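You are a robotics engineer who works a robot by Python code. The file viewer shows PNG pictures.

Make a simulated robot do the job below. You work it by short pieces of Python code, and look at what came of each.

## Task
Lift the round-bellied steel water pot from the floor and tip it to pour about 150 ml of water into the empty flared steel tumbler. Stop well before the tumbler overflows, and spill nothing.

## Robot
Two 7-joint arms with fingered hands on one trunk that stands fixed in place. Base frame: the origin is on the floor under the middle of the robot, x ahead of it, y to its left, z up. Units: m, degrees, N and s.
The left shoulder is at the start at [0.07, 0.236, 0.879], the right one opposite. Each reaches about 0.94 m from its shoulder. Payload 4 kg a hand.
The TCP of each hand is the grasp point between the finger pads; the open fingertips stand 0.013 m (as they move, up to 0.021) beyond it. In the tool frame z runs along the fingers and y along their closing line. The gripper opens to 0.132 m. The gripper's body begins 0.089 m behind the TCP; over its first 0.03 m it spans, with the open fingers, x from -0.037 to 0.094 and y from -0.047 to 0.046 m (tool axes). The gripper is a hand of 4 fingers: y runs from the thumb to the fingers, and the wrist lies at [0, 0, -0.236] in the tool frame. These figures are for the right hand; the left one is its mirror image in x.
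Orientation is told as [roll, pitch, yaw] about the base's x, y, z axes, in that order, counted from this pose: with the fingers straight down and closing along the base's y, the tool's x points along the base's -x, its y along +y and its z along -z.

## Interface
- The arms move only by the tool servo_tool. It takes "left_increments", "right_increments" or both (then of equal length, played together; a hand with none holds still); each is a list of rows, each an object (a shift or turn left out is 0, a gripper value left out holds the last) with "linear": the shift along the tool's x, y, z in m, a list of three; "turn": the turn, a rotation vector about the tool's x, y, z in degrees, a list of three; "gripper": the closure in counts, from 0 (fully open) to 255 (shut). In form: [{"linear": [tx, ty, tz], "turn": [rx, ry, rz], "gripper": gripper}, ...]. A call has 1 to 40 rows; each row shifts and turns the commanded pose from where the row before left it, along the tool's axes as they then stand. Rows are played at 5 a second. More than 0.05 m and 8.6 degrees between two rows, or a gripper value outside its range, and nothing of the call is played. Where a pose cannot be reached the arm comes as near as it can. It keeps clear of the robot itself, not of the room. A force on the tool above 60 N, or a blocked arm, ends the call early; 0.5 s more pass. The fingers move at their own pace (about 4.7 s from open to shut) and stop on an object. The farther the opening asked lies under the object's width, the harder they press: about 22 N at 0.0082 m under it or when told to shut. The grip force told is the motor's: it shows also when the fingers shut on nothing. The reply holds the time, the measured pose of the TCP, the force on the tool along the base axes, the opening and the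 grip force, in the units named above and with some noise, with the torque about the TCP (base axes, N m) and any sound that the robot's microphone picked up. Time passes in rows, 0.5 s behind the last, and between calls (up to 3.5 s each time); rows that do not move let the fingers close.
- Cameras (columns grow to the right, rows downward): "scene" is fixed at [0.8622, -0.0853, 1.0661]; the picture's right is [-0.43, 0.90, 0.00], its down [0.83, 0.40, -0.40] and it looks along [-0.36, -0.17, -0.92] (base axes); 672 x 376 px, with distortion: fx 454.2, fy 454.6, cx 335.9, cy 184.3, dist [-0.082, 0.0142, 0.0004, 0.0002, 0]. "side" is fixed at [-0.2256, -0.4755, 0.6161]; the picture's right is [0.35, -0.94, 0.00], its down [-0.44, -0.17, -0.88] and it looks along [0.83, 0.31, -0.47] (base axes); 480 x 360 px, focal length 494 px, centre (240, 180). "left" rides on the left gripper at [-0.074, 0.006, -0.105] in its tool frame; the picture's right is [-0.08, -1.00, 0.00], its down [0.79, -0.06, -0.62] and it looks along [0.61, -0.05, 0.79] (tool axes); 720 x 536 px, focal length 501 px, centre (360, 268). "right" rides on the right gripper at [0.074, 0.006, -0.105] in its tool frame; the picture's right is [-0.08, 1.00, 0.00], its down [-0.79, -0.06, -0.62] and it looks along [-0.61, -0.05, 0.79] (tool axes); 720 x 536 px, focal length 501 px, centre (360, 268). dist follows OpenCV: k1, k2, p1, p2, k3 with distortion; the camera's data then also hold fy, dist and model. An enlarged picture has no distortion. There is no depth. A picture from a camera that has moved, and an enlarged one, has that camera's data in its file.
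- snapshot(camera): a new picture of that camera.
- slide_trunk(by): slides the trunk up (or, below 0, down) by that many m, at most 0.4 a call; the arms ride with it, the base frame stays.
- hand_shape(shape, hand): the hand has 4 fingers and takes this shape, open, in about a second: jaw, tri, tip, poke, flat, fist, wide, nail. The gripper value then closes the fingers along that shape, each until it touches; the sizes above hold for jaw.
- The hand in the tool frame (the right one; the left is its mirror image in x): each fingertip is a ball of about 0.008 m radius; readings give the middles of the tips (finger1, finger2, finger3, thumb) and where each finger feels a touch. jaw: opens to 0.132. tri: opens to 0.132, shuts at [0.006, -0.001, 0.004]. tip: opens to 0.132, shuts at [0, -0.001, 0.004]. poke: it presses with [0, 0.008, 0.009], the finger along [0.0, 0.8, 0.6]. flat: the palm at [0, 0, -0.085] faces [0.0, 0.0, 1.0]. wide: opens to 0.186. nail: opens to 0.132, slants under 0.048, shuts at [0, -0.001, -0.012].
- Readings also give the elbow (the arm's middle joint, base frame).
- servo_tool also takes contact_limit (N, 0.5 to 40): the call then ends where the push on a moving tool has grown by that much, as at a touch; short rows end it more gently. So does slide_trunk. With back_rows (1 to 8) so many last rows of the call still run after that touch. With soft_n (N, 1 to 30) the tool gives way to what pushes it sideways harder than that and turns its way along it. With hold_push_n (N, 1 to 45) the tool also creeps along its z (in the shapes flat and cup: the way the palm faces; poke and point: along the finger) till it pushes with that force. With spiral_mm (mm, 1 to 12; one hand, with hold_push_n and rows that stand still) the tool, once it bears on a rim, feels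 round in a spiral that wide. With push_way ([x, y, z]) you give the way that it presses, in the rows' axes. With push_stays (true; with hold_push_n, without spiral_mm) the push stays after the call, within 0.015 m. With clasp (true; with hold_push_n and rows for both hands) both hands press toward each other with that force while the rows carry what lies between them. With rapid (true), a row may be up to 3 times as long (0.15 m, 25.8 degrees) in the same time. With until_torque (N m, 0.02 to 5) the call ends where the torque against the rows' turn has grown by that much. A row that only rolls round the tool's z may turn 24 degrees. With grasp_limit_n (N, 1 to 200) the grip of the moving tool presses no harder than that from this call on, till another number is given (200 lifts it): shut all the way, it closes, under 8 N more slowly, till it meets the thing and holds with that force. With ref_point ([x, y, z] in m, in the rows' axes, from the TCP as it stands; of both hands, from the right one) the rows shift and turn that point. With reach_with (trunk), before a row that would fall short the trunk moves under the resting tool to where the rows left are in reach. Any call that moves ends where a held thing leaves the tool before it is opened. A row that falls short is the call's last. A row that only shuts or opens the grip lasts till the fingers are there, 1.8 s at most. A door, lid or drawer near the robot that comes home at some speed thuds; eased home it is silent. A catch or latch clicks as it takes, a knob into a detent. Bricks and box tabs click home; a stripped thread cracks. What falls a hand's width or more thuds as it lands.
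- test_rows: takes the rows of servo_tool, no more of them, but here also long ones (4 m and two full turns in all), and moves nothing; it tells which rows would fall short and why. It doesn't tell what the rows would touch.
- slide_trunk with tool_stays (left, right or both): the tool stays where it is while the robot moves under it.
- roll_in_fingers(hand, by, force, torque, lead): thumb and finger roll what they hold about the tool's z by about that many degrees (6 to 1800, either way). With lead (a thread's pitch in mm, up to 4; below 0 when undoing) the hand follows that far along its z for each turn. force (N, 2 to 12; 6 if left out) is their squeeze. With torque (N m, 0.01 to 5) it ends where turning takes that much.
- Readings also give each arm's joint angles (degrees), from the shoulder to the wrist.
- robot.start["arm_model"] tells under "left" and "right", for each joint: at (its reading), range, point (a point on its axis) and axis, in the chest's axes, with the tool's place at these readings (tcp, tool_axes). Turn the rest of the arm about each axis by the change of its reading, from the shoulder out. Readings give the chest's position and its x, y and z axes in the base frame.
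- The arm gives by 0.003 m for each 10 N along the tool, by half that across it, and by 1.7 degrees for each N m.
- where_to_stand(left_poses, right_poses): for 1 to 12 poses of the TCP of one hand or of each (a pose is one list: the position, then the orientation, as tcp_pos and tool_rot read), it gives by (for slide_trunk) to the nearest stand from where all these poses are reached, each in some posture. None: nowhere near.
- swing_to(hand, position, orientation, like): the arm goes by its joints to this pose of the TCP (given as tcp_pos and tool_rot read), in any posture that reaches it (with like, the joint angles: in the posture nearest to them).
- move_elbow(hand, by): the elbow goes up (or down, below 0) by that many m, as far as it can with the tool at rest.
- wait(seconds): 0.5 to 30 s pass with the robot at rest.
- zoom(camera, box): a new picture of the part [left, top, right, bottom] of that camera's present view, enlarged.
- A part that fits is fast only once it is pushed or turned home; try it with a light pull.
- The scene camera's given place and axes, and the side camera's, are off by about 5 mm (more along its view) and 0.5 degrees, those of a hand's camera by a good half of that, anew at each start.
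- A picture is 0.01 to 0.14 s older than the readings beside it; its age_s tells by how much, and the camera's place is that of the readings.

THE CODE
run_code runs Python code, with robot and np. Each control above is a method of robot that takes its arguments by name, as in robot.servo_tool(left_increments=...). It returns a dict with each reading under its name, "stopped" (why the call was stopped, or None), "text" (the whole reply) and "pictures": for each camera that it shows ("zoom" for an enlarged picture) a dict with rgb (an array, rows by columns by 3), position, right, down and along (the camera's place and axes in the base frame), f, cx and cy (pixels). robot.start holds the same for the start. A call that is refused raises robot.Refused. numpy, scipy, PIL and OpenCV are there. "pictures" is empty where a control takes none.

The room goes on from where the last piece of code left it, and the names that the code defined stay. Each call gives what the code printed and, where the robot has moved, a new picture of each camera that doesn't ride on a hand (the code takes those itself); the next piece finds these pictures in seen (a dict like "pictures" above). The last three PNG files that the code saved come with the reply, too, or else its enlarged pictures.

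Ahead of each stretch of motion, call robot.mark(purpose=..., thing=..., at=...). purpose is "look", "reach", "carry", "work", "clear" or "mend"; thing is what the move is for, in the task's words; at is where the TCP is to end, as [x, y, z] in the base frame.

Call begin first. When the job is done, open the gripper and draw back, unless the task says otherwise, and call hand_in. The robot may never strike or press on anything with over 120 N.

Request:
begin()

```text
The code runs in /workdir/runs/start0.
clock: 0.0
left_tcp_pos: [0.4097, -0.018, 0.4148]
left_tool_rot: [0.1, 0.1, 0.0]
left_wrist_force: [-0.1, 1.6, 0.4]
left_wrist_torque: [-0.02, -0.01, -0.01]
left_grip_width: 0.1319
left_gripper_force: 0.1
left_shape: jaw
left_fingertips: [[-0.0231, 0.0739, 0.0055], [-0.0006, 0.0743, 0.0054], [0.0228, 0.0742, 0.0047], [0.0005, -0.0757, 0.0044]]
left_joint angles: [9.0, -2.3, -41.2, 104.9, 10.6, -113.4, 121.3]
left_elbow: [0.1472, 0.1992, 0.5405]
right_tcp_pos: [0.3746, -0.3938, 0.3524]
right_tool_rot: [0.0, 0.0, 0.0]
right_wrist_force: [0.3, -0.9, 1.0]
right_wrist_torque: [0.0, 0.0, -0.04]
right_grip_width: 0.1322
right_gripper_force: 0.1
right_shape: jaw
right_fingertips: [[0.0231, 0.0741, 0.005], [-0.0009, 0.0736, 0.005], [-0.0229, 0.0735, 0.0049], [0.001, -0.0751, 0.0046]]
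right_joint angles: [10.3, 60.6, -27.5, 104.8, -82.8, -32.0, 22.5]
right_elbow: [0.1316, -0.5307, 0.7049]
trunk travel left (down, up): [-0.358, 0.582]
chest position: [0.0014, -0.0007, 0.8775]
chest axes: [[1.0, -0.0002, -0.0022], [0.0002, 1.0, 0.0017], [0.0022, -0.0018, 1.0]]
at 0 s; pictures: scene, side
```

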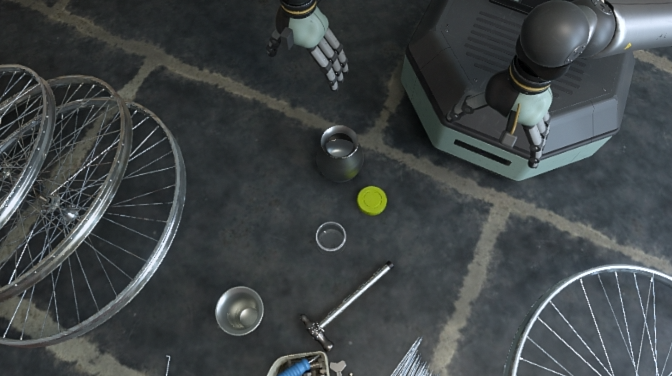

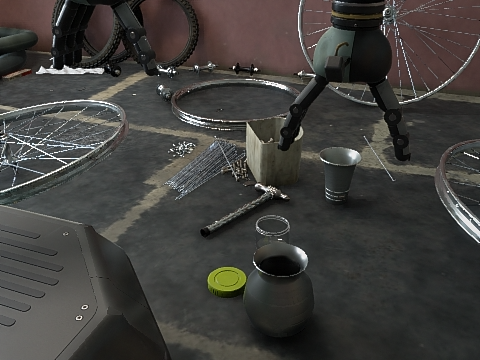

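```python
import numpy as np, json
from PIL import Image
print(robot.start.keys())
for k,p in robot.start['pictures'].items():
    print(k,{a:b for a,b in p.items() if a!='rgb'})
print(robot.start['arm_model'])
z1=robot.zoom(camera='scene',box=[290,105,410,205])
z2=robot.zoom(camera='scene',box=[190,265,290,355])
z3=robot.zoom(camera='side',box=[190,200,350,350])
for z in (z1,z2,z3):
    print(z['text'], {a:b for a,b in z['pictures']['zoom'].items() if a!='rgb'}, z['pictures']['zoom']['rgb'].shape)
```

```text
dict_keys(['stopped', 'text', 'clock', 'left_tcp_pos', 'left_tool_rot', 'left_wrist_force', 'left_wrist_torque', 'left_grip_width', 'left_gripper_force', 'left_shape', 'left_fingertips', 'left_joint angles', 'left_elbow', 'right_tcp_pos', 'right_tool_rot', 'right_wrist_force', 'right_wrist_torque', 'right_grip_width', 'right_gripper_force', 'right_shape', 'right_fingertips', 'right_joint angles', 'right_elbow', 'trunk travel left (down, up)', 'chest position', 'chest axes', 'pictures', 'arm_model'])
scene {'position': array([ 0.8622, -0.0853,  1.0661]), 'right': array([-0.4319,  0.9019,  0.    ]), 'down': array([ 0.8257,  0.3955, -0.4022]), 'along': array([-0.3628, -0.1737, -0.9155]), 'f': 454.2, 'cx': 335.9, 'cy': 184.3, 'fy': 454.6, 'dist': array([-0.082 ,  0.0142,  0.0004,  0.0002,  0.    ]), 'model': 'radial', 'age_s': 0.061}
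right {'position': array([ 0.2993, -0.3897,  0.4568]), 'right': array([ 7.67e-02,  9.97e-01, -3.00e-04]), 'down': array([ 0.7839, -0.0603,  0.6179]), 'along': array([ 0.6161, -0.0477, -0.7863]), 'f': 501.3, 'cx': 360.0, 'cy': 268.0, 'age_s': 0.046}
left {'position': array([ 0.4832, -0.015 ,  0.5197]), 'right': array([ 0.0768, -0.997 , -0.0014]), 'down': array([-0.7839, -0.0612,  0.6178]), 'along': array([-0.6161, -0.0463, -0.7863]), 'f': 501.3, 'cx': 360.0, 'cy': 268.0, 'age_s': 0.042}
side {'position': array([-0.2256, -0.4755,  0.6161]), 'right': array([ 0.3536, -0.9354,  0.    ]), 'down': array([-0.4406, -0.1665, -0.8821]), 'along': array([ 0.8252,  0.3119, -0.471 ]), 'f': 494.5, 'cx': 240.0, 'cy': 180.0, 'age_s': 0.099}
{'left': {'at': [9.0, -2.29, -41.21, 104.88, 10.59, -113.44, 121.35], 'range': [[-66.0, 170.0], [-23.0, 147.0], [-147.0, 147.0], [2.0, 144.0], [-84.0, 84.0], [-115.0, 115.0], [-172.0, 172.0]], 'point': [[0.068, 0.1638, 0.0001], [0.068, 0.237, 0.0], [0.0846, 0.2327, -0.1028], [0.1463, 0.2019, -0.3381], [0.3456, 0.0202, -0.2562], [0.407, -0.0172, -0.2246], [0.4072, -0.0174, -0.2796]], 'axis': [[0.0, -1.0, 0.0017], [0.9873, 0.0003, 0.1586], [-0.1584, 0.0417, 0.9865], [-0.6553, -0.7518, -0.0735], [-0.3428, 0.2093, 0.9158], [-0.5204, -0.8539, 0.0004], [-0.0034, 0.0025, 1.0]], 'slides': [False, False, False, False, False, False, False], 'tcp': [0.4078, -0.0178, -0.461], 'tool_axes': [[-1.0, 0.0002, -0.0034], [0.0002, 1.0, -0.0025], [0.0034, -0.0025, -1.0]]}, 'right': {'at': [10.34, 60.62, -27.54, 104.76, -82.76, -31.95, 22.5], 'range': [[-66.0, 170.0], [-23.0, 147.0], [-147.0, 147.0], [2.0, 144.0], [-84.0, 84.0], [-115.0, 115.0], [-172.0, 172.0]], 'point': [[0.068, -0.1607, 0.0007], [0.068, -0.234, 0.0008], [0.0773, -0.3249, -0.0493], [0.1287, -0.5298, -0.1736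], [0.3887, -0.4309, -0.2195], [0.373, -0.3928, -0.2863], [0.3732, -0.393, -0.3413]], 'axis': [[0.0, -1.0, 0.0017], [-0.9833, -0.0003, -0.1817], [0.0892, -0.8722, -0.4809], [0.3142, -0.4336, 0.8446], [0.327, -0.7857, -0.525], [0.9237, 0.383, 0.0022], [0.0039, -0.0037, -1.0]], 'slides': [False, False, False, False, False, False, False], 'tcp': [0.3739, -0.3937, -0.5227], 'tool_axes': [[-1.0, -0.0003, -0.0039], [-0.0003, 1.0, -0.0037], [0.0039, -0.0037, -1.0]]}}
3.76 times; it has an f, cx and cy of its own {'position': array([ 0.8622, -0.0853,  1.0661]), 'right': array([-0.4319,  0.9019,  0.    ]), 'down': array([ 0.8257,  0.3955, -0.4022]), 'along': array([-0.3628, -0.1737, -0.9155]), 'f': 1708.6, 'cx': 282.5, 'cy': 299.5, 'age_s': 0.061} (378, 672, 3)
4.06 times; it has an f, cx and cy of its own {'position': array([ 0.8622, -0.0853,  1.0661]), 'right': array([-0.4319,  0.9019,  0.    ]), 'down': array([ 0.8257,  0.3955, -0.4022]), 'along': array([-0.3628, -0.1737, -0.9155]), 'f': 1842.3, 'cx': 731.3, 'cy': -328.1, 'age_s': 0.061} (378, 672, 3)
2.40 times; it has an f, cx and cy of its own {'position': array([-0.2256, -0.4755,  0.6161]), 'right': array([ 0.3536, -0.9354,  0.    ]), 'down': array([-0.4406, -0.1665, -0.8821]), 'along': array([ 0.8252,  0.3119, -0.471 ]), 'f': 1186.9, 'cx': 168.0, 'cy': -48.0, 'age_s': 0.099} (360, 480, 3)
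at 0 s; pictures: 002_zoom.png, 003_zoom.png, 004_zoom.png
```

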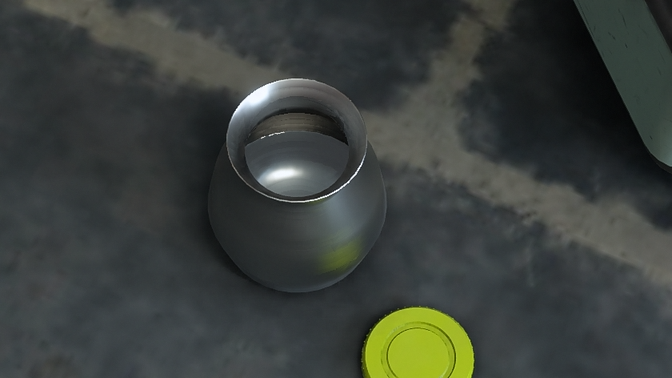

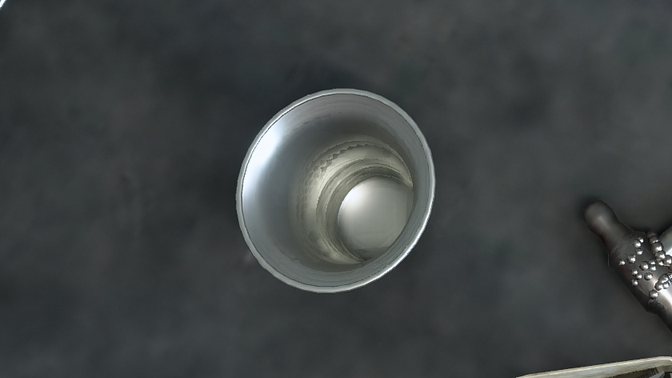

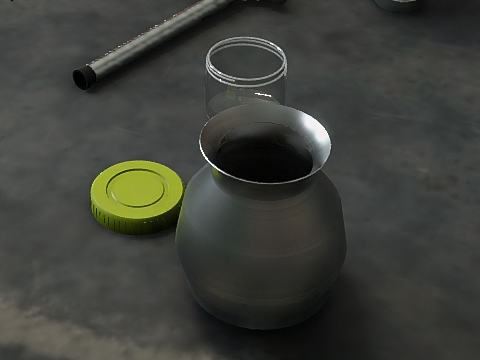

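```python
for c in ('right','left'):
    s=robot.snapshot(camera=c)
    Image.fromarray(s['pictures'][c]['rgb']).save(f'{c}0.png')
    globals()['snap_'+c]=s['pictures'][c]
z4=robot.zoom(camera='side',box=[300,140,380,210])
Image.fromarray(z4['pictures']['zoom']['rgb']).resize((960,720),Image.LANCZOS).save('z4.png')
print({a:b for a,b in z4['pictures']['zoom'].items() if a!='rgb'})
```

```text
{'position': array([-0.2256, -0.4755,  0.6161]), 'right': array([ 0.3536, -0.9354,  0.    ]), 'down': array([-0.4406, -0.1665, -0.8821]), 'along': array([ 0.8252,  0.3119, -0.471 ]), 'f': 2543.4, 'cx': -274.3, 'cy': 205.7, 'age_s': 0.099}
at 0 s; pictures: right0.png, left0.png, z4.png
```

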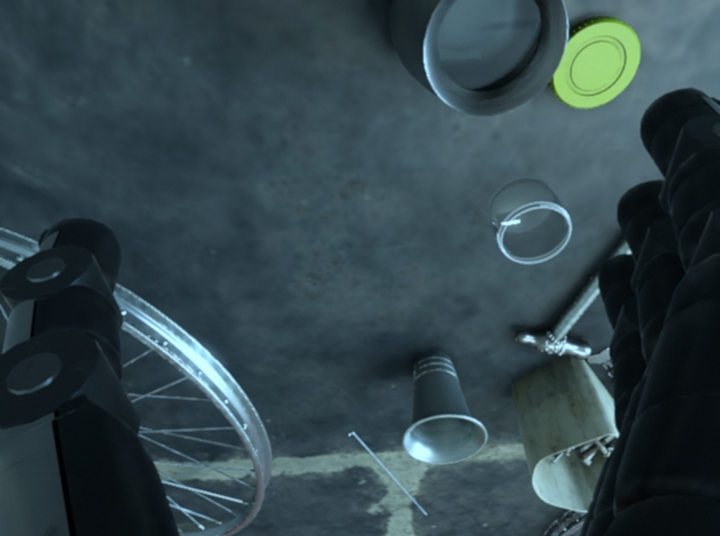

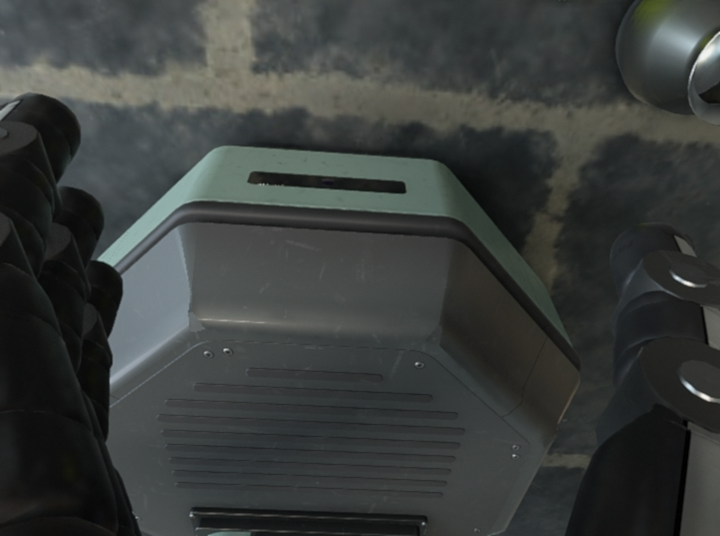

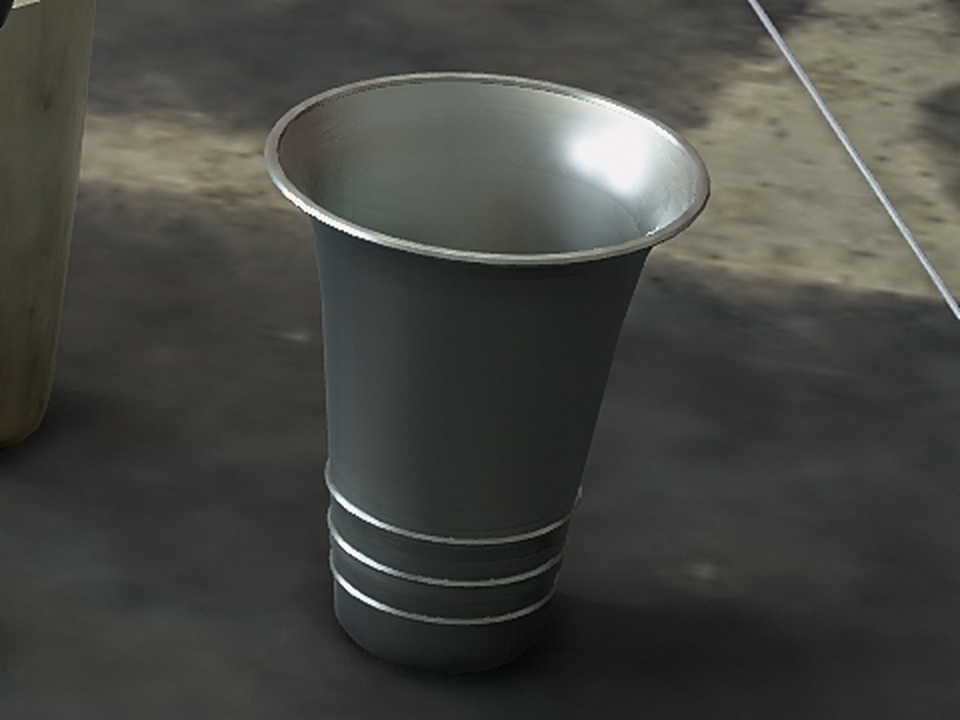

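```python
def Z(cam,box,name,scale=None):
    z=robot.zoom(camera=cam,box=box)['pictures']['zoom']
    im=Image.fromarray(z['rgb'])
    if scale: im=im.resize((int(im.width*scale),int(im.height*scale)),Image.LANCZOS)
    im.save(name+'.png')
    print(name,z['rgb'].shape,z['f'],z['cx'],z['cy'])
    return z
def bright(z,name,g=0.6,scale=2):
    a=(255*(z['rgb']/255.)**g).astype(np.uint8)
    im=Image.fromarray(a); im=im.resize((int(im.width*scale),int(im.height*scale)),Image.BICUBIC); im.save(name+'.png')
ps=Z('side',[225,235,335,342],'ps'); bright(ps,'ps',0.6,2)
pc=Z('scene',[305,120,375,186],'pc'); bright(pc,'pc',0.7,2)
pr=Z('right',[375,0,595,150],'pr'); bright(pr,'pr',0.7,1.5)
```

```text
ps (360, 480, 3) 1663.9 105.4 -185.0
pc (378, 672, 3) 2594.2 312.4 367.6
pr (536, 720, 3) 1640.7 -49.1 877.1
at 0 s; pictures: ps.png, pc.png, pr.png
```

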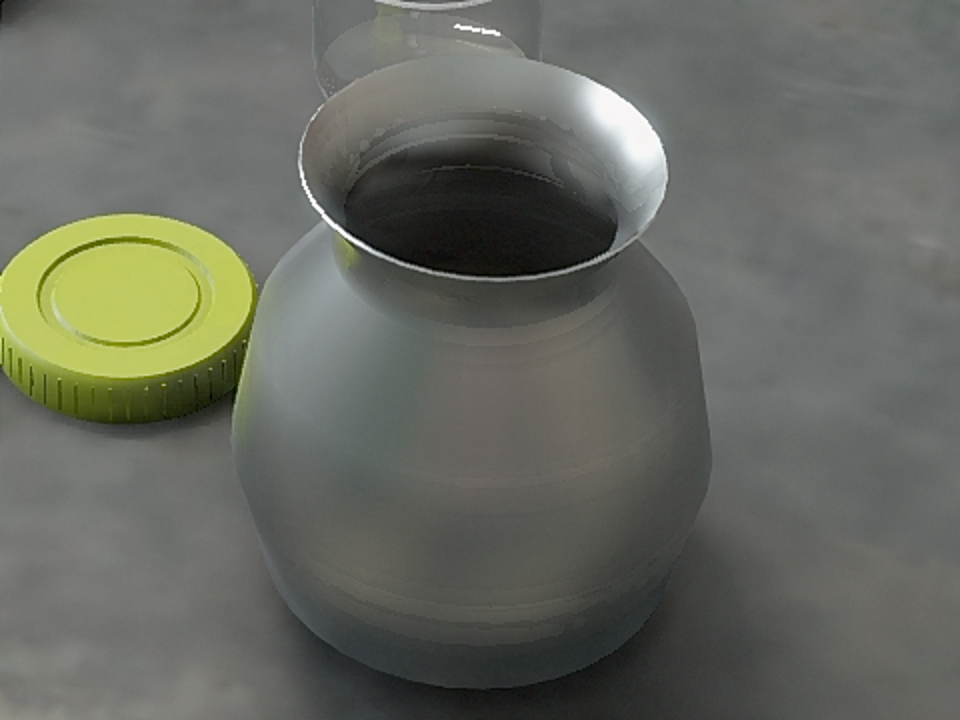

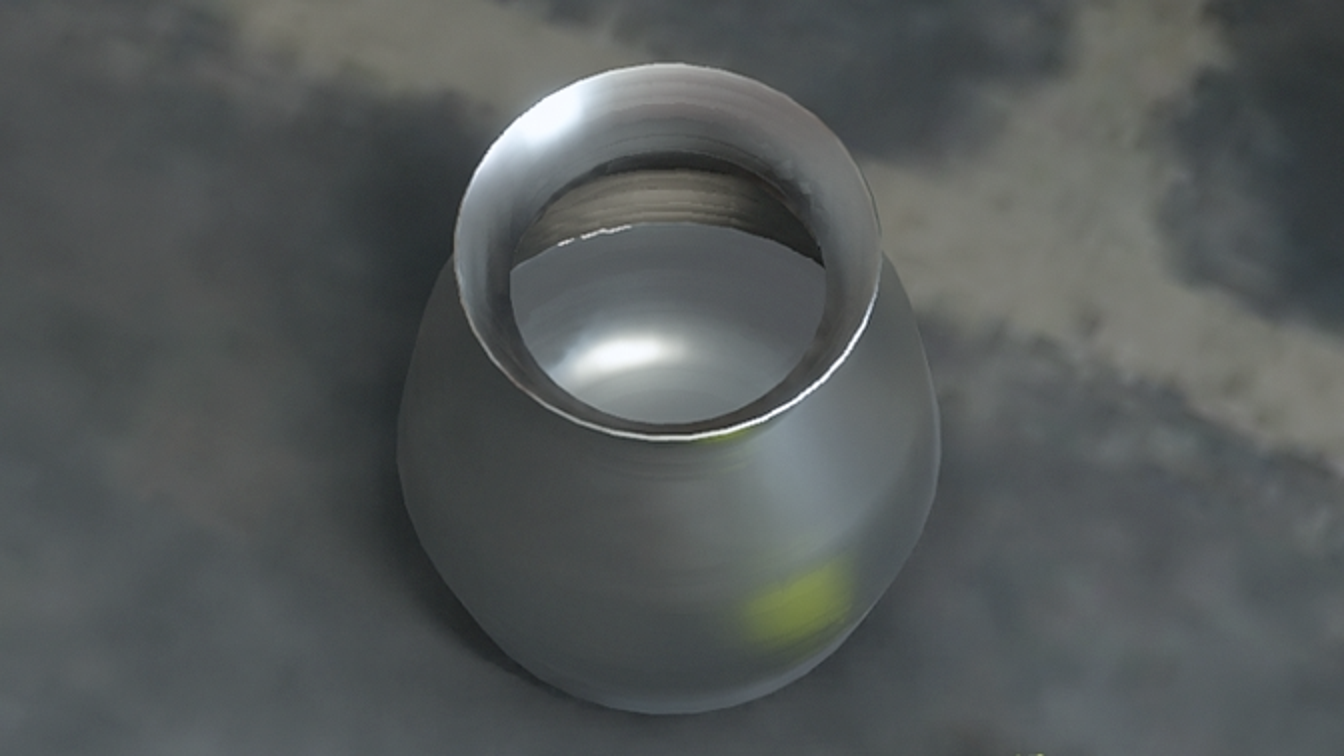

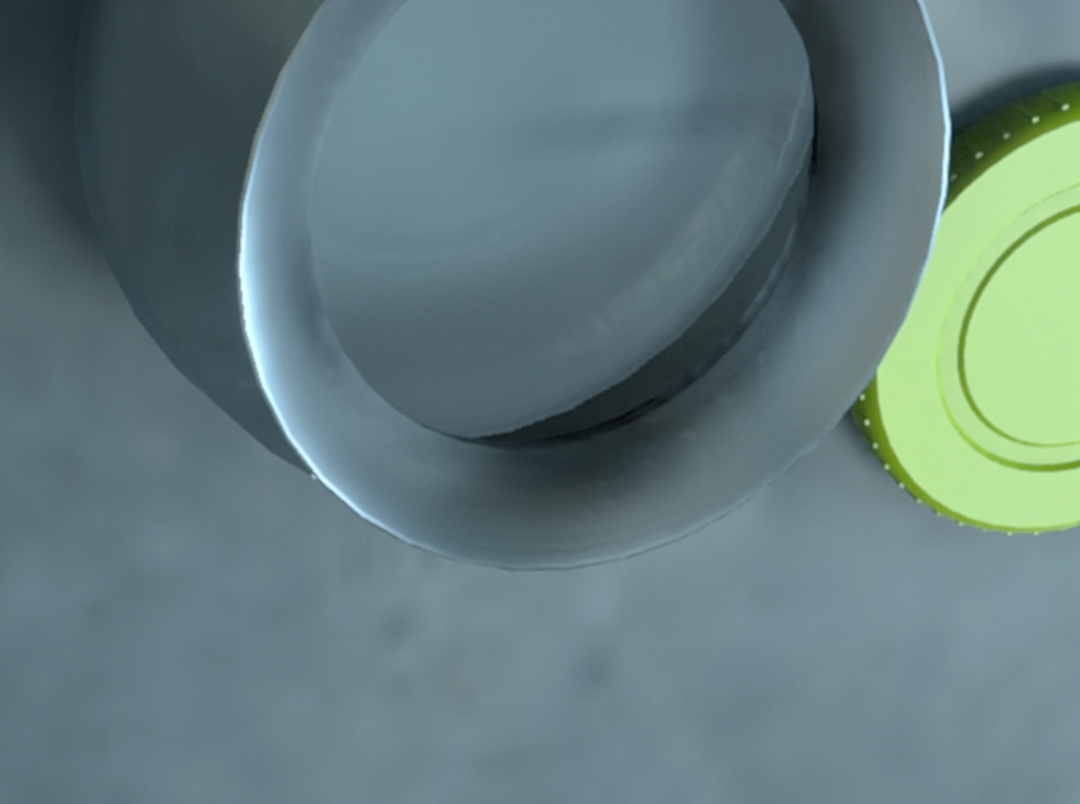

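```python
from scipy.optimize import least_squares
from scipy.spatial.transform import Rotation as Rot
import cv2
def ray(c,uv):
    uv=np.atleast_2d(np.array(uv,float))
    d=c['along'][None]+((uv[:,0]-c['cx'])/c['f'])[:,None]*c['right']+((uv[:,1]-c['cy'])/c.get('fy',c['f']))[:,None]*c['down']
    return d/np.linalg.norm(d,axis=1)[:,None]
def onz(c,uv,z):
    d=ray(c,uv); t=(z-c['position'][2])/d[:,2]
    return c['position']+t[:,None]*d
def proj(c,P):
    P=np.atleast_2d(P)-c['position']; w=P@c['along']
    return np.c_[c['cx']+c['f']*(P@c['right'])/w, c['cy']+c.get('fy',c['f'])*(P@c['down'])/w]
def circ2d(P):
    A=np.c_[2*P[:,0],2*P[:,1],np.ones(len(P))]; b=(P[:,:2]**2).sum(1)
    s=np.linalg.lstsq(A,b,rcond=None)[0]; r=np.sqrt(s[2]+s[0]**2+s[1]**2)
    return s[0],s[1],r,np.std(np.linalg.norm(P[:,:2]-s[:2],axis=1)-r)
rim_s=np.array([(299,165),(310,200),(350,238),(400,263),(490,280),(560,273),(620,250),(655,213),(668,170),(650,122),(600,83),(550,63),(480,53),(400,62),(340,92),(310,125)])/2
rim_c=np.array([(454,245),(470,185),(520,117),(590,76),(670,63),(750,78),(820,122),(865,183),(882,250),(868,315),(825,378),(760,422),(670,440),(590,426),(520,387),(470,320)])/2
rim_r=np.array([(325,0),(280,75),(245,185),(238,270),(258,380),(312,473),(400,540),(530,570),(650,550),(780,480),(875,380),(930,255),(950,140),(940,55),(922,0)])/1.5
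for z in (0.12,0.13,0.135,0.14,0.145,0.15,0.16):
    print(z,[np.round(circ2d(onz(c,p,z)),4) for c,p in ((ps,rim_s),(pc,rim_c),(pr,rim_r))])
ts=z4['pictures']['zoom']
tc=Z('scene',[205,278,275,344],'tc'); bright(tc,'tc',0.7,2)
tr=Z('right',[370,345,520,475],'tr'); bright(tr,'tr',0.7,1.5)
pl=Z('left',[590,0,720,130],'pl'); bright(pl,'pl',0.7,1.5)
```

```text
0.12 [array([ 4.101e-01, -3.063e-01,  4.490e-02,  3.000e-04]), array([ 3.838e-01, -3.044e-01,  4.430e-02,  2.000e-04]), array([ 3.919e-01, -3.111e-01,  4.520e-02,  2.000e-04])]
0.13 [array([ 3.973e-01, -3.097e-01,  4.400e-02,  3.000e-04]), array([ 3.889e-01, -3.021e-01,  4.390e-02,  2.000e-04]), array([ 3.891e-01, -3.134e-01,  4.390e-02,  2.000e-04])]
0.135 [array([ 3.909e-01, -3.114e-01,  4.360e-02,  3.000e-04]), array([ 3.914e-01, -3.010e-01,  4.360e-02,  2.000e-04]), array([ 3.877e-01, -3.146e-01,  4.320e-02,  1.000e-04])]
0.14 [array([ 3.845e-01, -3.132e-01,  4.310e-02,  3.000e-04]), array([ 3.939e-01, -2.998e-01,  4.340e-02,  2.000e-04]), array([ 3.864e-01, -3.158e-01,  4.260e-02,  1.000e-04])]
0.145 [array([ 3.781e-01, -3.149e-01,  4.270e-02,  3.000e-04]), array([ 3.965e-01, -2.986e-01,  4.320e-02,  2.000e-04]), array([ 3.850e-01, -3.169e-01,  4.190e-02,  1.000e-04])]
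0.15 [array([ 3.717e-01, -3.166e-01,  4.220e-02,  3.000e-04]), array([ 3.990e-01, -2.975e-01,  4.290e-02,  2.000e-04]), array([ 3.836e-01, -3.181e-01,  4.120e-02,  1.000e-04])]
0.16 [array([ 3.589e-01, -3.200e-01,  4.130e-02,  3.000e-04]), array([ 4.041e-01, -2.952e-01,  4.250e-02,  2.000e-04]), array([ 3.809e-01, -3.204e-01,  3.990e-02,  1.000e-04])]
tc (378, 672, 3) 2515.0 874.0 -520.9
tr (536, 720, 3) 2067.0 9.5 -317.5
pl (536, 720, 3) 2067.0 -764.3 1105.0
at 0 s; pictures: tc.png, tr.png, pl.png
```

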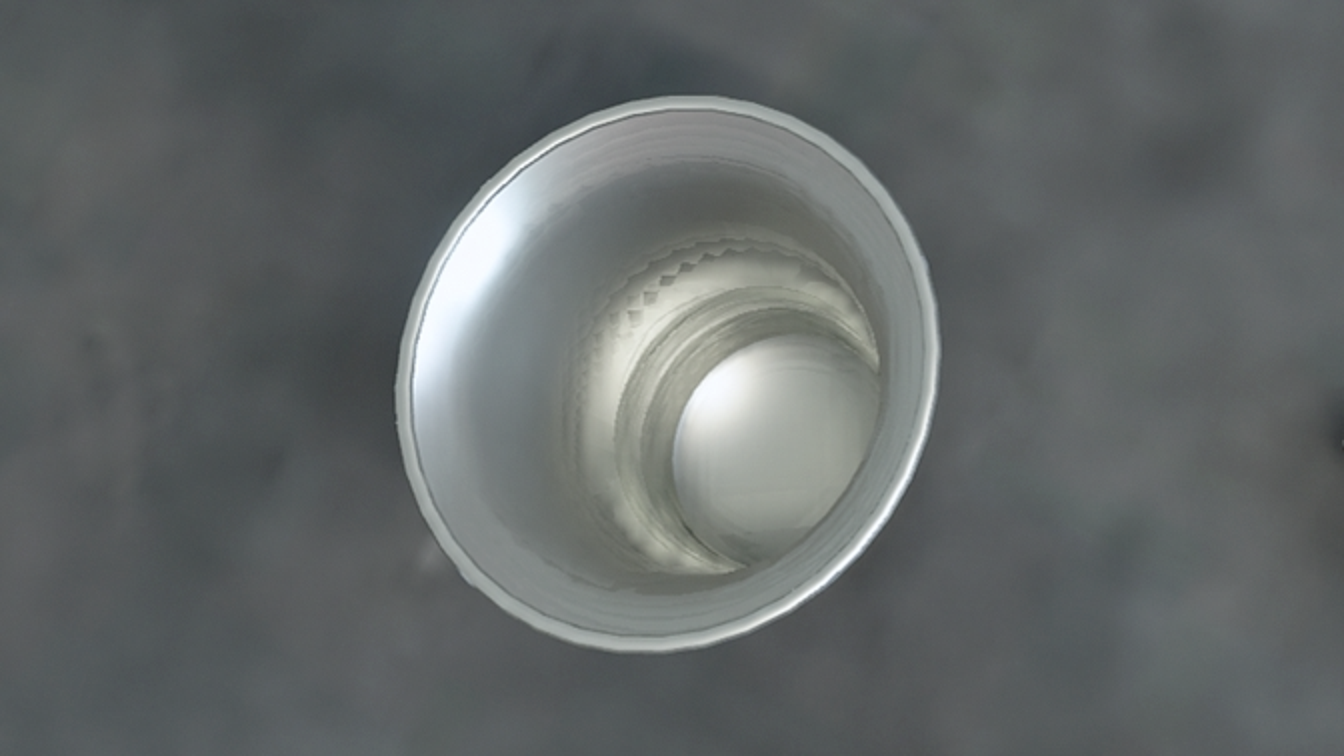

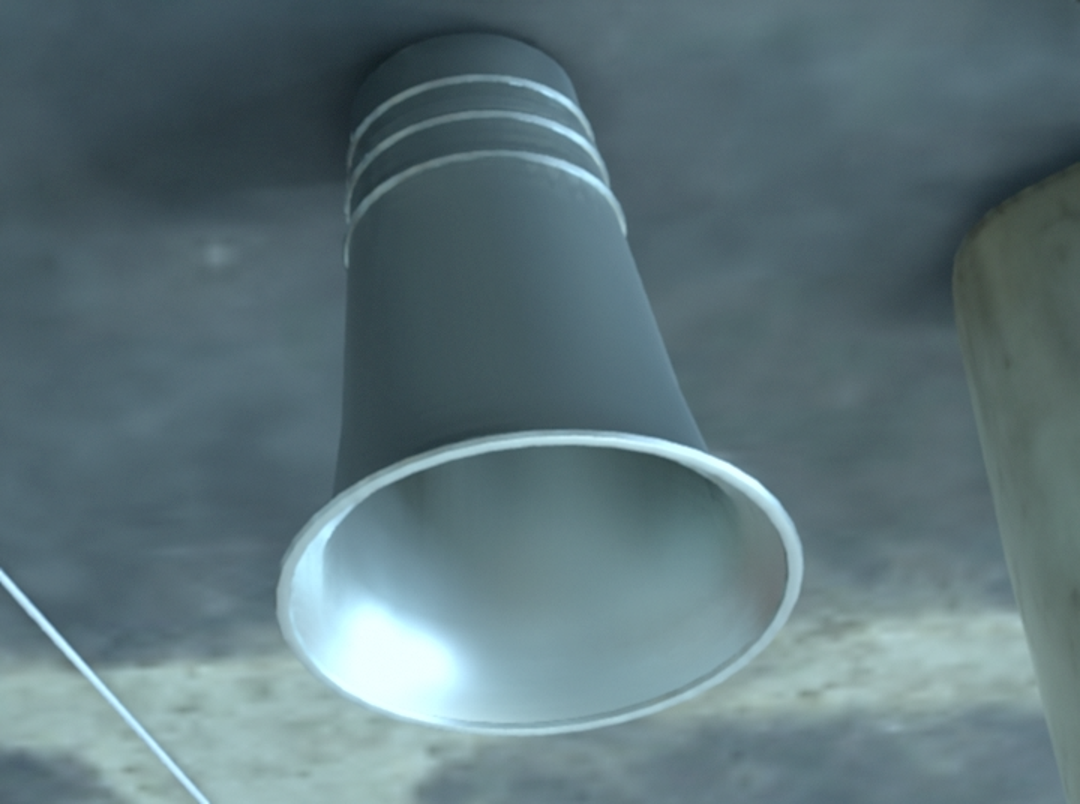

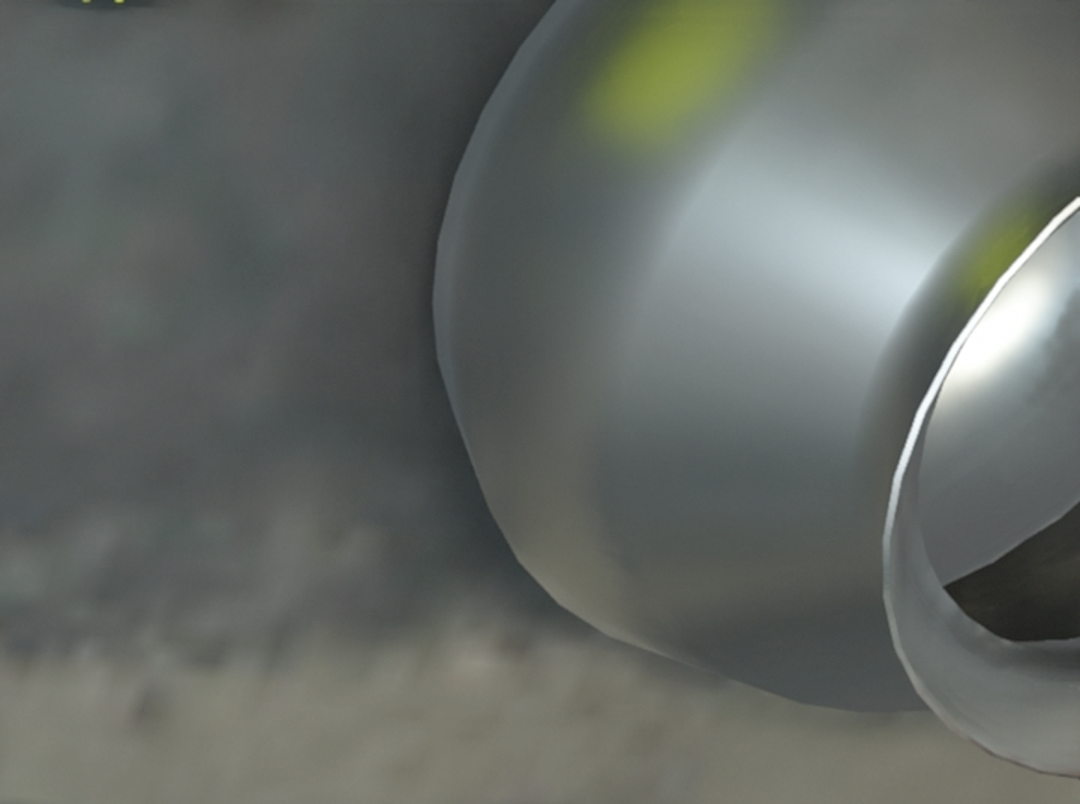

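```python
ls=Z('side',[195,205,305,305],'ls'); bright(ls,'ls',0.7,2)
lc=Z('scene',[305,178,400,258],'lc'); bright(lc,'lc',0.7,2)
lr=Z('right',[470,5,660,275],'lr'); bright(lr,'lr',0.8,2)
```

```text
ls (360, 480, 3) 1780.4 204.0 -90.0
lc (378, 672, 3) 2137.1 257.5 29.7
lr (536, 720, 3) 995.2 5.3 522.1
at 0 s; pictures: ls.png, lc.png, lr.png
```

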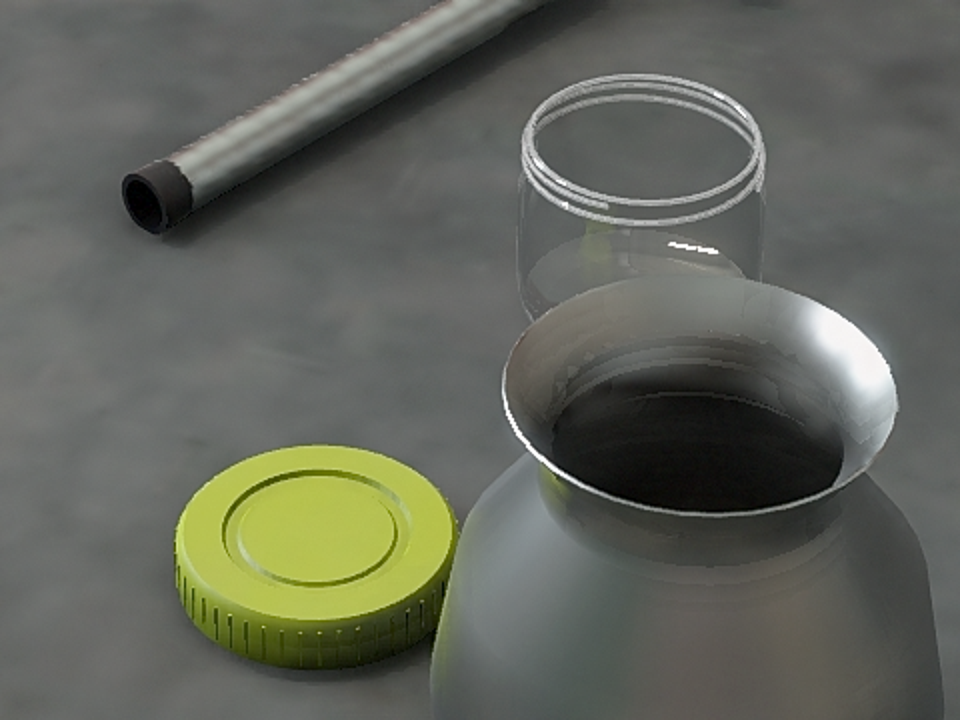

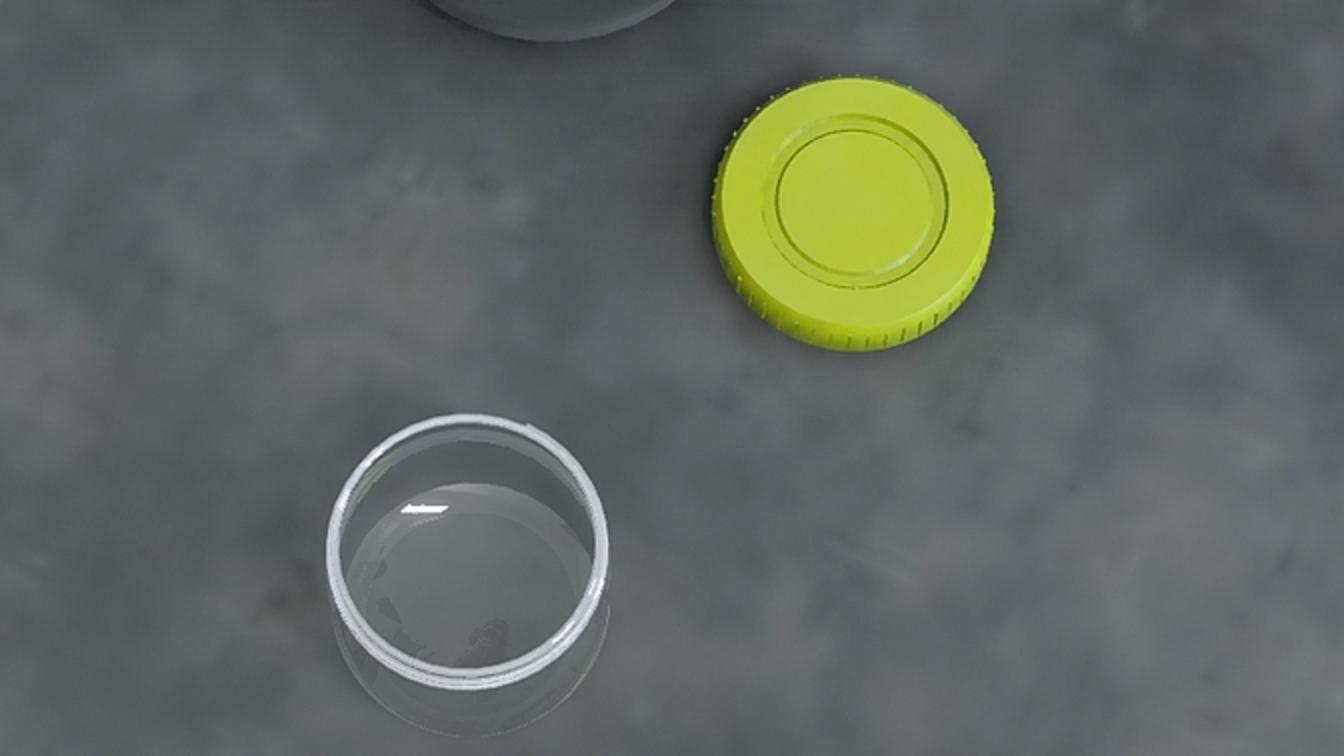

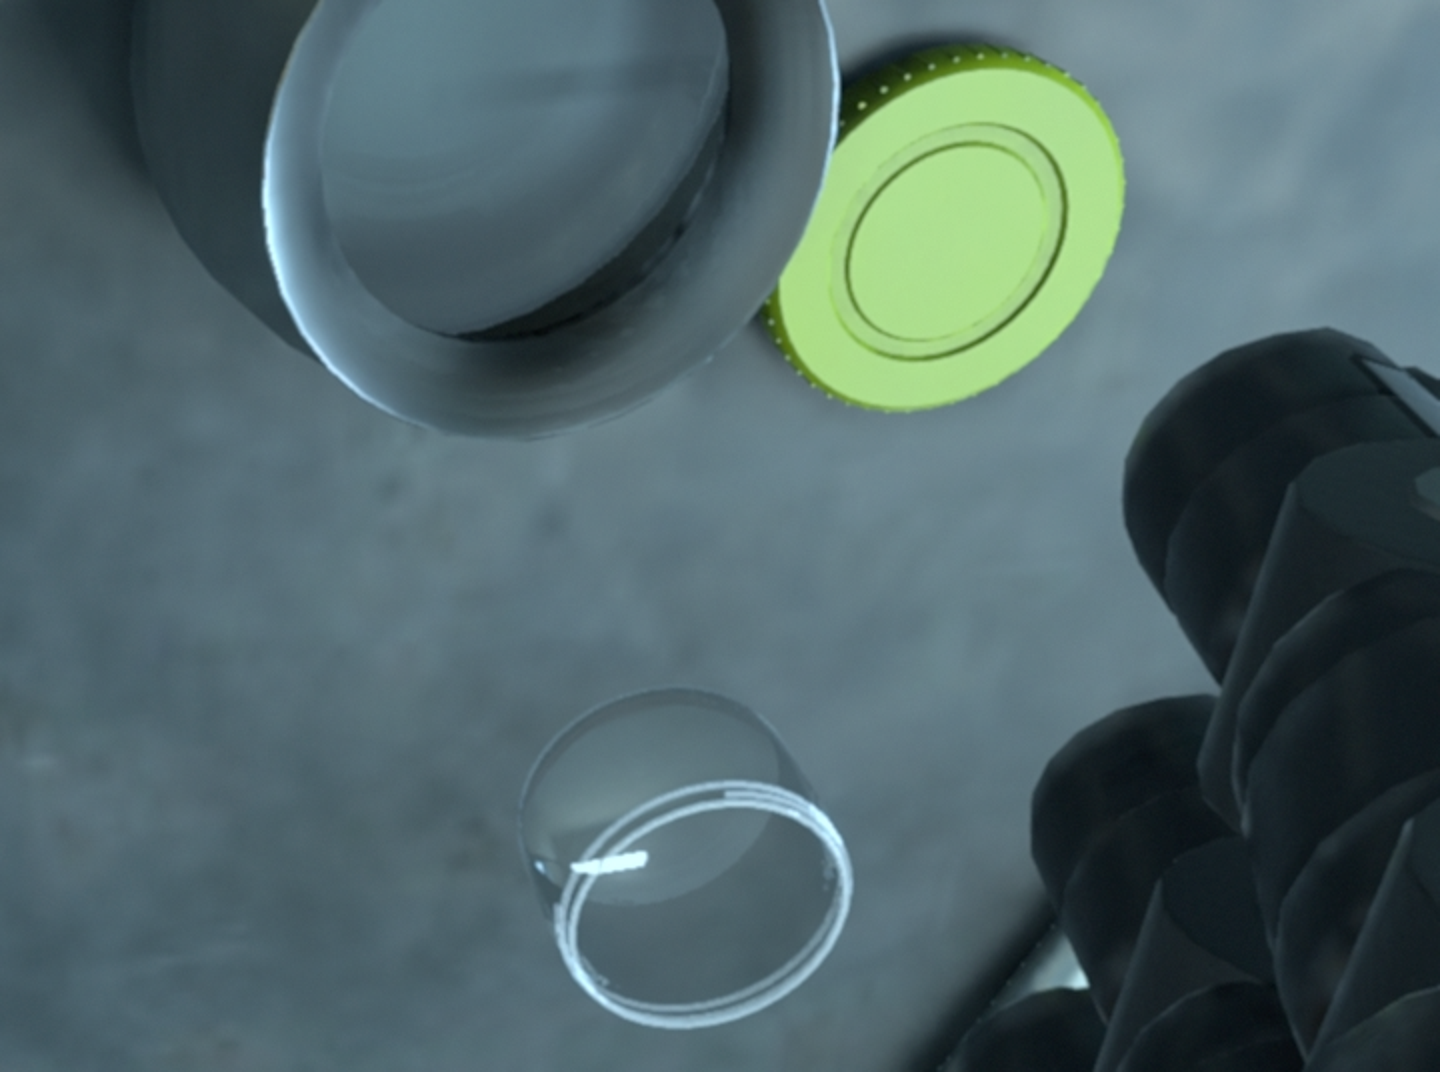

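```python
A=lambda l,s: np.array(l,float)/s
obs=[ # (circle, camname, cam, pts)
('prim','side',ps,rim_s),('prim','scene',pc,rim_c),('prim','right',pr,rim_r),
('prim','left',pl,A([(1079,198),(1000,280),(940,365),(900,460),(883,560),(890,640),(925,705),(980,748),(1040,771)],1.5)),
('trim','scene',tc,A([(404,400),(420,300),(470,210),(550,143),(620,112),(700,102),(790,122),(860,175),(910,245),(933,340),(920,440),(880,520),(810,590),(730,632),(650,644),(570,632),(490,590),(430,510)],2)),
('trim','right',tr,A([(284,600),(300,548),(360,490),(450,452),(560,437),(660,447),(740,480),(785,525),(796,570),(775,627),(700,687),(620,717),(530,729),(430,720),(350,692),(300,648)],1.5)),
('trim','side',ts,A([(271,160),(290,120),(350,88),(450,76),(550,88),(630,112),(690,150),(705,185),(690,220),(620,251),(530,260),(430,251),(340,226),(285,192)],2)),
('tbase','right',tr,A([(352,105),(375,70),(420,42),(470,32),(520,40),(560,65),(577,95)],1.5)),
('tbase','side',ts,A([(335,620),(360,648),(400,665),(450,671),(500,663),(535,643)],2)),
('lid','side',ls,A([(221,533),(245,493),(320,469),(385,486),(412,524),(385,567),(315,588),(250,573)],2)),
('lid','scene',lc,A([(763,200),(790,140),(855,114),(920,140),(949,202),(922,263),(857,289),(790,262)],2)),
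('lid','right',lr,A([(831,272),(862,180),(920,135),(980,123),(1045,148),(1068,208),(1035,295),(975,347),(920,360),(855,335)],2)),
('jar','side',ls,A([(528,140),(560,96),(640,76),(720,95),(759,140),(725,185),(645,203),(565,184)],2)),
('jar','scene',lc,A([(336,545),(375,455),(468,418),(560,452),(600,545),(562,632),(470,671),(378,636)],2)),
('jar','right',lr,A([(571,935),(620,848),(735,803),(810,825),(846,888),(800,972),(685,1023),(600,998)],2)),
]
pts=[('spot',[('right',tr,(214/1.5,253/1.5)),('side',ts,(351,286)),('scene',tc,(215,276))])]
cams=['side','scene','right','left']
sig={'side':(0.005,0.5),'scene':(0.005,0.5),'right':(0.003,0.3),'left':(0.003,0.3)}
def adj(c,d):
    R=Rot.from_rotvec(np.radians(d[3:])).as_matrix()
    o=dict(c); o['position']=c['position']+d[:3]
    for k in ('right','down','along'): o[k]=R@c[k]
    return o
def unpack(x):
    D={n:x[6*i:6*i+6] for i,n in enumerate(cams)}; y=x[24:]
    C={'prim':y[0:4],'trim':y[4:8],'lid':y[8:12],'jar':y[12:16],'tbase':np.array([y[4],y[5],0.001,y[16]])}
    return D,C,{'spot':np.array([y[17],y[18],0])}
th=np.linspace(0,2*np.pi,721)
def circ(C): return np.c_[C[0]+C[3]*np.cos(th),C[1]+C[3]*np.sin(th),np.full_like(th,C[2])]
def cres(c,C,p):
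    q=proj(c,circ(C)); t=np.gradient(q,axis=0); n=np.c_[t[:,1],-t[:,0]]; n/=np.linalg.norm(n,axis=1)[:,None]
    i=np.argmin(((p[:,None]-q[None])**2).sum(2),1)
    return ((p-q[i])*n[i]).sum(1)
def res(x):
    D,C,P=unpack(x); r=[]
    for n,cn,c,p in obs: r+=list(cres(adj(c,D[cn]),C[n],p)/1.5)
    for n,l in pts:
        for cn,c,uv in l: r+=list((proj(adj(c,D[cn]),P[n])[0]-uv)/3)
    for n in cams: r+=list(D[n][:3]/sig[n][0])+list(D[n][3:]/sig[n][1])
    return np.array(r)
print(circ2d(onz(tc,obs[4][3],0.12)),circ2d(onz(lc,obs[10][3],0.015)),circ2d(onz(lc,obs[13][3],0.05)),onz(tr,(214/1.5,253/1.5),0))
x0=np.r_[np.zeros(24),0.39,-0.311,0.135,0.0435, 0.80,-0.33,0.12,0.05, 0.44,-0.19,0.015,0.024, 0.58,-0.24,0.05,0.033,0.028,0.85,-0.39]
s=least_squares(res,x0,x_scale=np.r_[np.tile([.005]*3+[.5]*3,4),np.full(19,.005)],diff_step=None)
D,C,P=unpack(s.x)
np.set_printoptions(suppress=True,precision=4)
print(D,C,P,np.sqrt(np.mean(s.fun**2)))
cov=np.linalg.inv(s.jac.T@s.jac); print(np.sqrt(np.diag(cov))[24:])
```

```text
(np.float64(0.8265958356939478), np.float64(-0.32117100572590324), np.float64(0.048240450780679144), np.float64(0.00021175574509007717)) (np.float64(0.44357267399332106), np.float64(-0.1856612782730928), np.float64(0.024695361369831692), np.float64(0.00023129796953450776)) (np.float64(0.5822463925125693), np.float64(-0.23213674760998582), np.float64(0.03258764943977859), np.float64(0.00010873062871674736)) [[ 0.87328198 -0.38802597  0.        ]]
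{'side': array([ 0.0085,  0.0039,  0.0142, -0.3549,  0.001 , -0.2037]), 'scene': array([-0.0343, -0.0052,  0.0075, -0.4967, -1.9491,  0.3445]), 'right': array([ 0.0058,  0.004 ,  0.0046,  0.065 , -1.2234, -0.3201]), 'left': array([ 0.0036, -0.0035,  0.0025, -0.3679, -0.1198,  0.2373])} {'prim': array([ 0.3991, -0.3124,  0.1482,  0.0425]), 'trim': array([ 0.8256, -0.3308,  0.1444,  0.0475]), 'lid': array([ 0.4552, -0.2   ,  0.0338,  0.0241]), 'jar': array([ 0.5913, -0.2435,  0.0806,  0.0316]), 'tbase': array([ 0.8256, -0.3308,  0.001 ,  0.0291])} {'spot': array([ 0.8913, -0.3881,  0.    ])} 3.8566342407769443
[0.0022 0.0022 0.0013 0.0002 0.0028 0.0028 0.0009 0.0002 0.0024 0.0023
 0.0013 0.0002 0.0024 0.0024 0.0011 0.0002 0.001  0.0032 0.0032]
at 0 s; pictures: none, as the robot has not moved
```

```python
def report(x):
    D,C,P=unpack(x)
    for n,cn,c,p in obs: print(n,cn,np.round(cres(adj(c,D[cn]),C[n],p),1))
    for n,l in pts:
        for cn,c,uv in l: print(n,cn,proj(adj(c,D[cn]),P[n])[0]-uv)
report(s.x)
for cn,c,uv in pts[0][1]: print(cn,onz(c,uv,0))
for z in (0.12,0.13,0.14): print(z,[np.round(circ2d(onz(o[2],o[3],z)),4) for o in obs[4:7]])
print([np.round(circ2d(onz(o[2],o[3],0)),4) for o in obs[7:9]])
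```

```text
prim side [-1.4 -1.7 -0.5 -0.3 -0.7 -0.8 -1.7 -1.2 -2.8 -3.9 -3.1 -2.9 -2.2 -1.8
 -0.4 -0.3]
prim scene [-1.3 -0.2 -0.   0.   0.6  1.1  1.7  1.  -0.6 -0.2 -0.2 -0.6 -0.1  0.5
 -0.1 -0.2]
prim right [-1.6 -0.7  1.1  1.5  1.5  1.2  1.3  1.1  0.9 -0.5 -1.9  1.4  0.3  0.8
  0.6]
prim left [ 0.7  0.  -1.   0.4  1.1 -1.1 -0.8  0.6  0.5]
trim scene [-0.9 -0.8 -0.4  1.3  1.3  1.3  1.   2.6  1.  -0.1 -0.9 -0.9 -0.4 -0.7
 -0.  -0.2 -1.5 -0.9]
trim right [ 1.7  2.1  0.3 -0.4 -0.1  0.2  1.7  2.7  2.6  0.2 -2.2 -3.6 -3.6 -2.4
 -1.8  0.2]
trim side [-0.6  3.4  2.1  1.6  2.2  1.6 -0.  -1.2 -3.2 -2.5 -2.  -2.1 -3.2 -3.7]
tbase right [-23.6   4.1  30.4  36.   19.1  -9.8 -32.5]
tbase side [-17.8  -1.1   9.4   9.8  -2.  -19.2]
lid side [-3.7 -0.4  0.7  1.2  1.3  1.8  0.  -2.3]
lid scene [ 0.8  0.1 -1.3 -1.  -0.6  1.   1.1  1.2]
lid right [-0.  -2.1 -0.8  1.9  2.9  1.6  0.1 -2.2 -1.9 -0.7]
jar side [-2.3  0.5 -0.3 -0.1 -0.6  0.2 -1.1 -1.9]
jar scene [ 0.8  0.6  0.4 -1.  -1.3 -0.4  0.6  1.7]
jar right [-0.9  0.9  1.   2.4  0.9  1.4 -1.6 -1.7]
spot right [ -6.3459 -34.4804]
spot side [ 3.5376 26.6245]
spot scene [-4.5572 35.3173]
right [[ 0.8733 -0.388   0.    ]]
side [[ 0.8837 -0.3808  0.    ]]
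scene [[ 0.8745 -0.3763  0.    ]]
0.12 [array([ 0.8266, -0.3212,  0.0482,  0.0002]), array([ 0.8268, -0.3308,  0.0481,  0.0001]), array([ 0.8379, -0.3253,  0.0488,  0.0005])]
0.13 [array([ 0.827 , -0.3187,  0.0477,  0.0002]), array([ 0.8112, -0.3326,  0.0467,  0.0001]), array([ 0.8165, -0.3283,  0.0478,  0.0005])]
0.14 [array([ 0.8273, -0.3162,  0.0472,  0.0002]), array([ 0.7955, -0.3343,  0.0453,  0.0001]), array([ 0.7951, -0.3313,  0.0468,  0.0005])]
[array([ 0.8283, -0.3313,  0.0246,  0.0002]), array([ 0.8385, -0.3245,  0.0242,  0.0003])]
at 0 s; pictures: none, as the robot has not moved
```

```python
x0=np.r_[np.zeros(24),0.39,-0.311,0.135,0.0435, 0.828,-0.328,0.12,0.048, 0.443,-0.193,0.015,0.0246, 0.582,-0.24,0.05,0.0326,0.0245,0.874,-0.385]
def res2(x):
    D,C,P=unpack(x); r=[]
    for n,cn,c,p in obs:
        ca=adj(c,D[cn]); Q=onz(ca,p,C[n][2]); r+=list((np.linalg.norm(Q[:,:2]-C[n][:2],axis=1)-C[n][3])/0.0004)
    for n,l in pts:
        for cn,c,uv in l: r+=list((proj(adj(c,D[cn]),P[n])[0]-uv)/3)
    for n in cams: r+=list(D[n][:3]/sig[n][0])+list(D[n][3:]/sig[n][1])
    return np.array(r)
s=least_squares(res2,x0,x_scale=np.r_[np.tile([.005]*3+[.5]*3,4),np.full(19,.005)])
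D,C,P=unpack(s.x)
print(D,C,P,np.sqrt(np.mean(s.fun**2)))
cov=np.linalg.inv(s.jac.T@s.jac); print(np.sqrt(np.diag(cov))[24:])
report(s.x)
```

```text
{'side': array([-0.0041,  0.0001,  0.0002, -0.1025,  0.1398, -0.2338]), 'scene': array([-0.0001,  0.0012, -0.0043, -0.6884, -0.0034,  0.2382]), 'right': array([ 0.0014, -0.0019, -0.0014,  0.3656, -0.0402, -0.044 ]), 'left': array([ 0.0002,  0.0014, -0.0007,  0.1233, -0.0078, -0.0153])} {'prim': array([ 0.3906, -0.3136,  0.13  ,  0.0438]), 'trim': array([ 0.8276, -0.3311,  0.1199,  0.0483]), 'lid': array([ 0.4452, -0.1986,  0.0151,  0.0245]), 'jar': array([ 0.5862, -0.2426,  0.0593,  0.0322]), 'tbase': array([ 0.8276, -0.3311,  0.001 ,  0.0243])} {'spot': array([ 0.875 , -0.3873,  0.    ])} 0.8268345832753172
[0.0021 0.0021 0.0007 0.0001 0.0026 0.0028 0.0004 0.0002 0.0023 0.0022
 0.0006 0.0001 0.0023 0.0023 0.0005 0.0001 0.0002 0.003  0.003 ]
prim side [-0.5 -1.1 -0.1 -0.  -0.3 -0.1 -0.4  1.2  0.5 -0.4 -0.1 -0.2  0.   0.1
  1.2  1. ]
prim scene [-0.5  0.5 -0.1 -0.8 -0.7 -0.2  1.   1.1  0.   0.5  0.1 -0.8 -0.8 -0.2
 -0.3  0.2]
prim right [-0.5 -0.3  0.9  0.9  0.5  0.3  0.8  1.   0.9 -0.8 -2.6  0.3 -0.9 -0.2
 -0.1]
prim left [ 0.5  0.1 -0.8  0.7  1.4 -0.9 -0.9  0.5  0.4]
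trim scene [ 0.  -0.6 -1.   0.1 -0.1 -0.2 -0.2  2.   0.9  0.1 -0.7 -0.8 -0.2 -0.3
  0.6  0.8 -0.1  0.5]
trim right [ 0.6  0.7 -0.1  0.1  0.8  0.7  1.   0.6  0.3 -0.5 -0.5 -0.7 -0.   1.
  0.6  0.8]
trim side [ 0.   1.5 -0.2 -0.4  0.5  0.1 -0.9 -0.8 -1.6 -0.4  0.4  0.4 -0.8 -1.9]
tbase right [-0.6  1.3  0.5 -0.1  0.5  0.6 -1.8]
tbase side [-0.2 -0.7 -0.8 -0.2  0.9  0.3]
lid side [-0.6  1.2  0.7  0.1 -0.6  1.2  1.   0. ]
lid scene [ 0.2  0.6 -0.4 -0.1 -0.1  0.1 -0.9 -0.6]
lid right [ 0.7 -2.2 -1.6  0.3  0.3 -0.2 -0.1 -1.2 -0.4  0.9]
jar side [-1.   0.8 -0.3 -0.1 -0.6  0.6 -0.3 -0.8]
jar scene [ 0.1  0.1  0.3 -0.3 -0.2 -0.1 -0.3  0.5]
jar right [-0.3  1.   0.5  0.9 -0.8  1.4 -0.3 -0.4]
spot right [0.3847 2.0475]
spot side [ 1.5497 -1.231 ]
spot scene [ 1.7082 -1.4133]
at 0 s; pictures: none, as the robot has not moved
```

```python
import matplotlib
matplotlib.use('Agg')
import matplotlib.pyplot as plt
```

```text
Traceback (most recent call last):
  File "code9", line 2, in <module>
    import matplotlib
ModuleNotFoundError: No module named 'matplotlib'
at 0 s; pictures: none, as the robot has not moved
```

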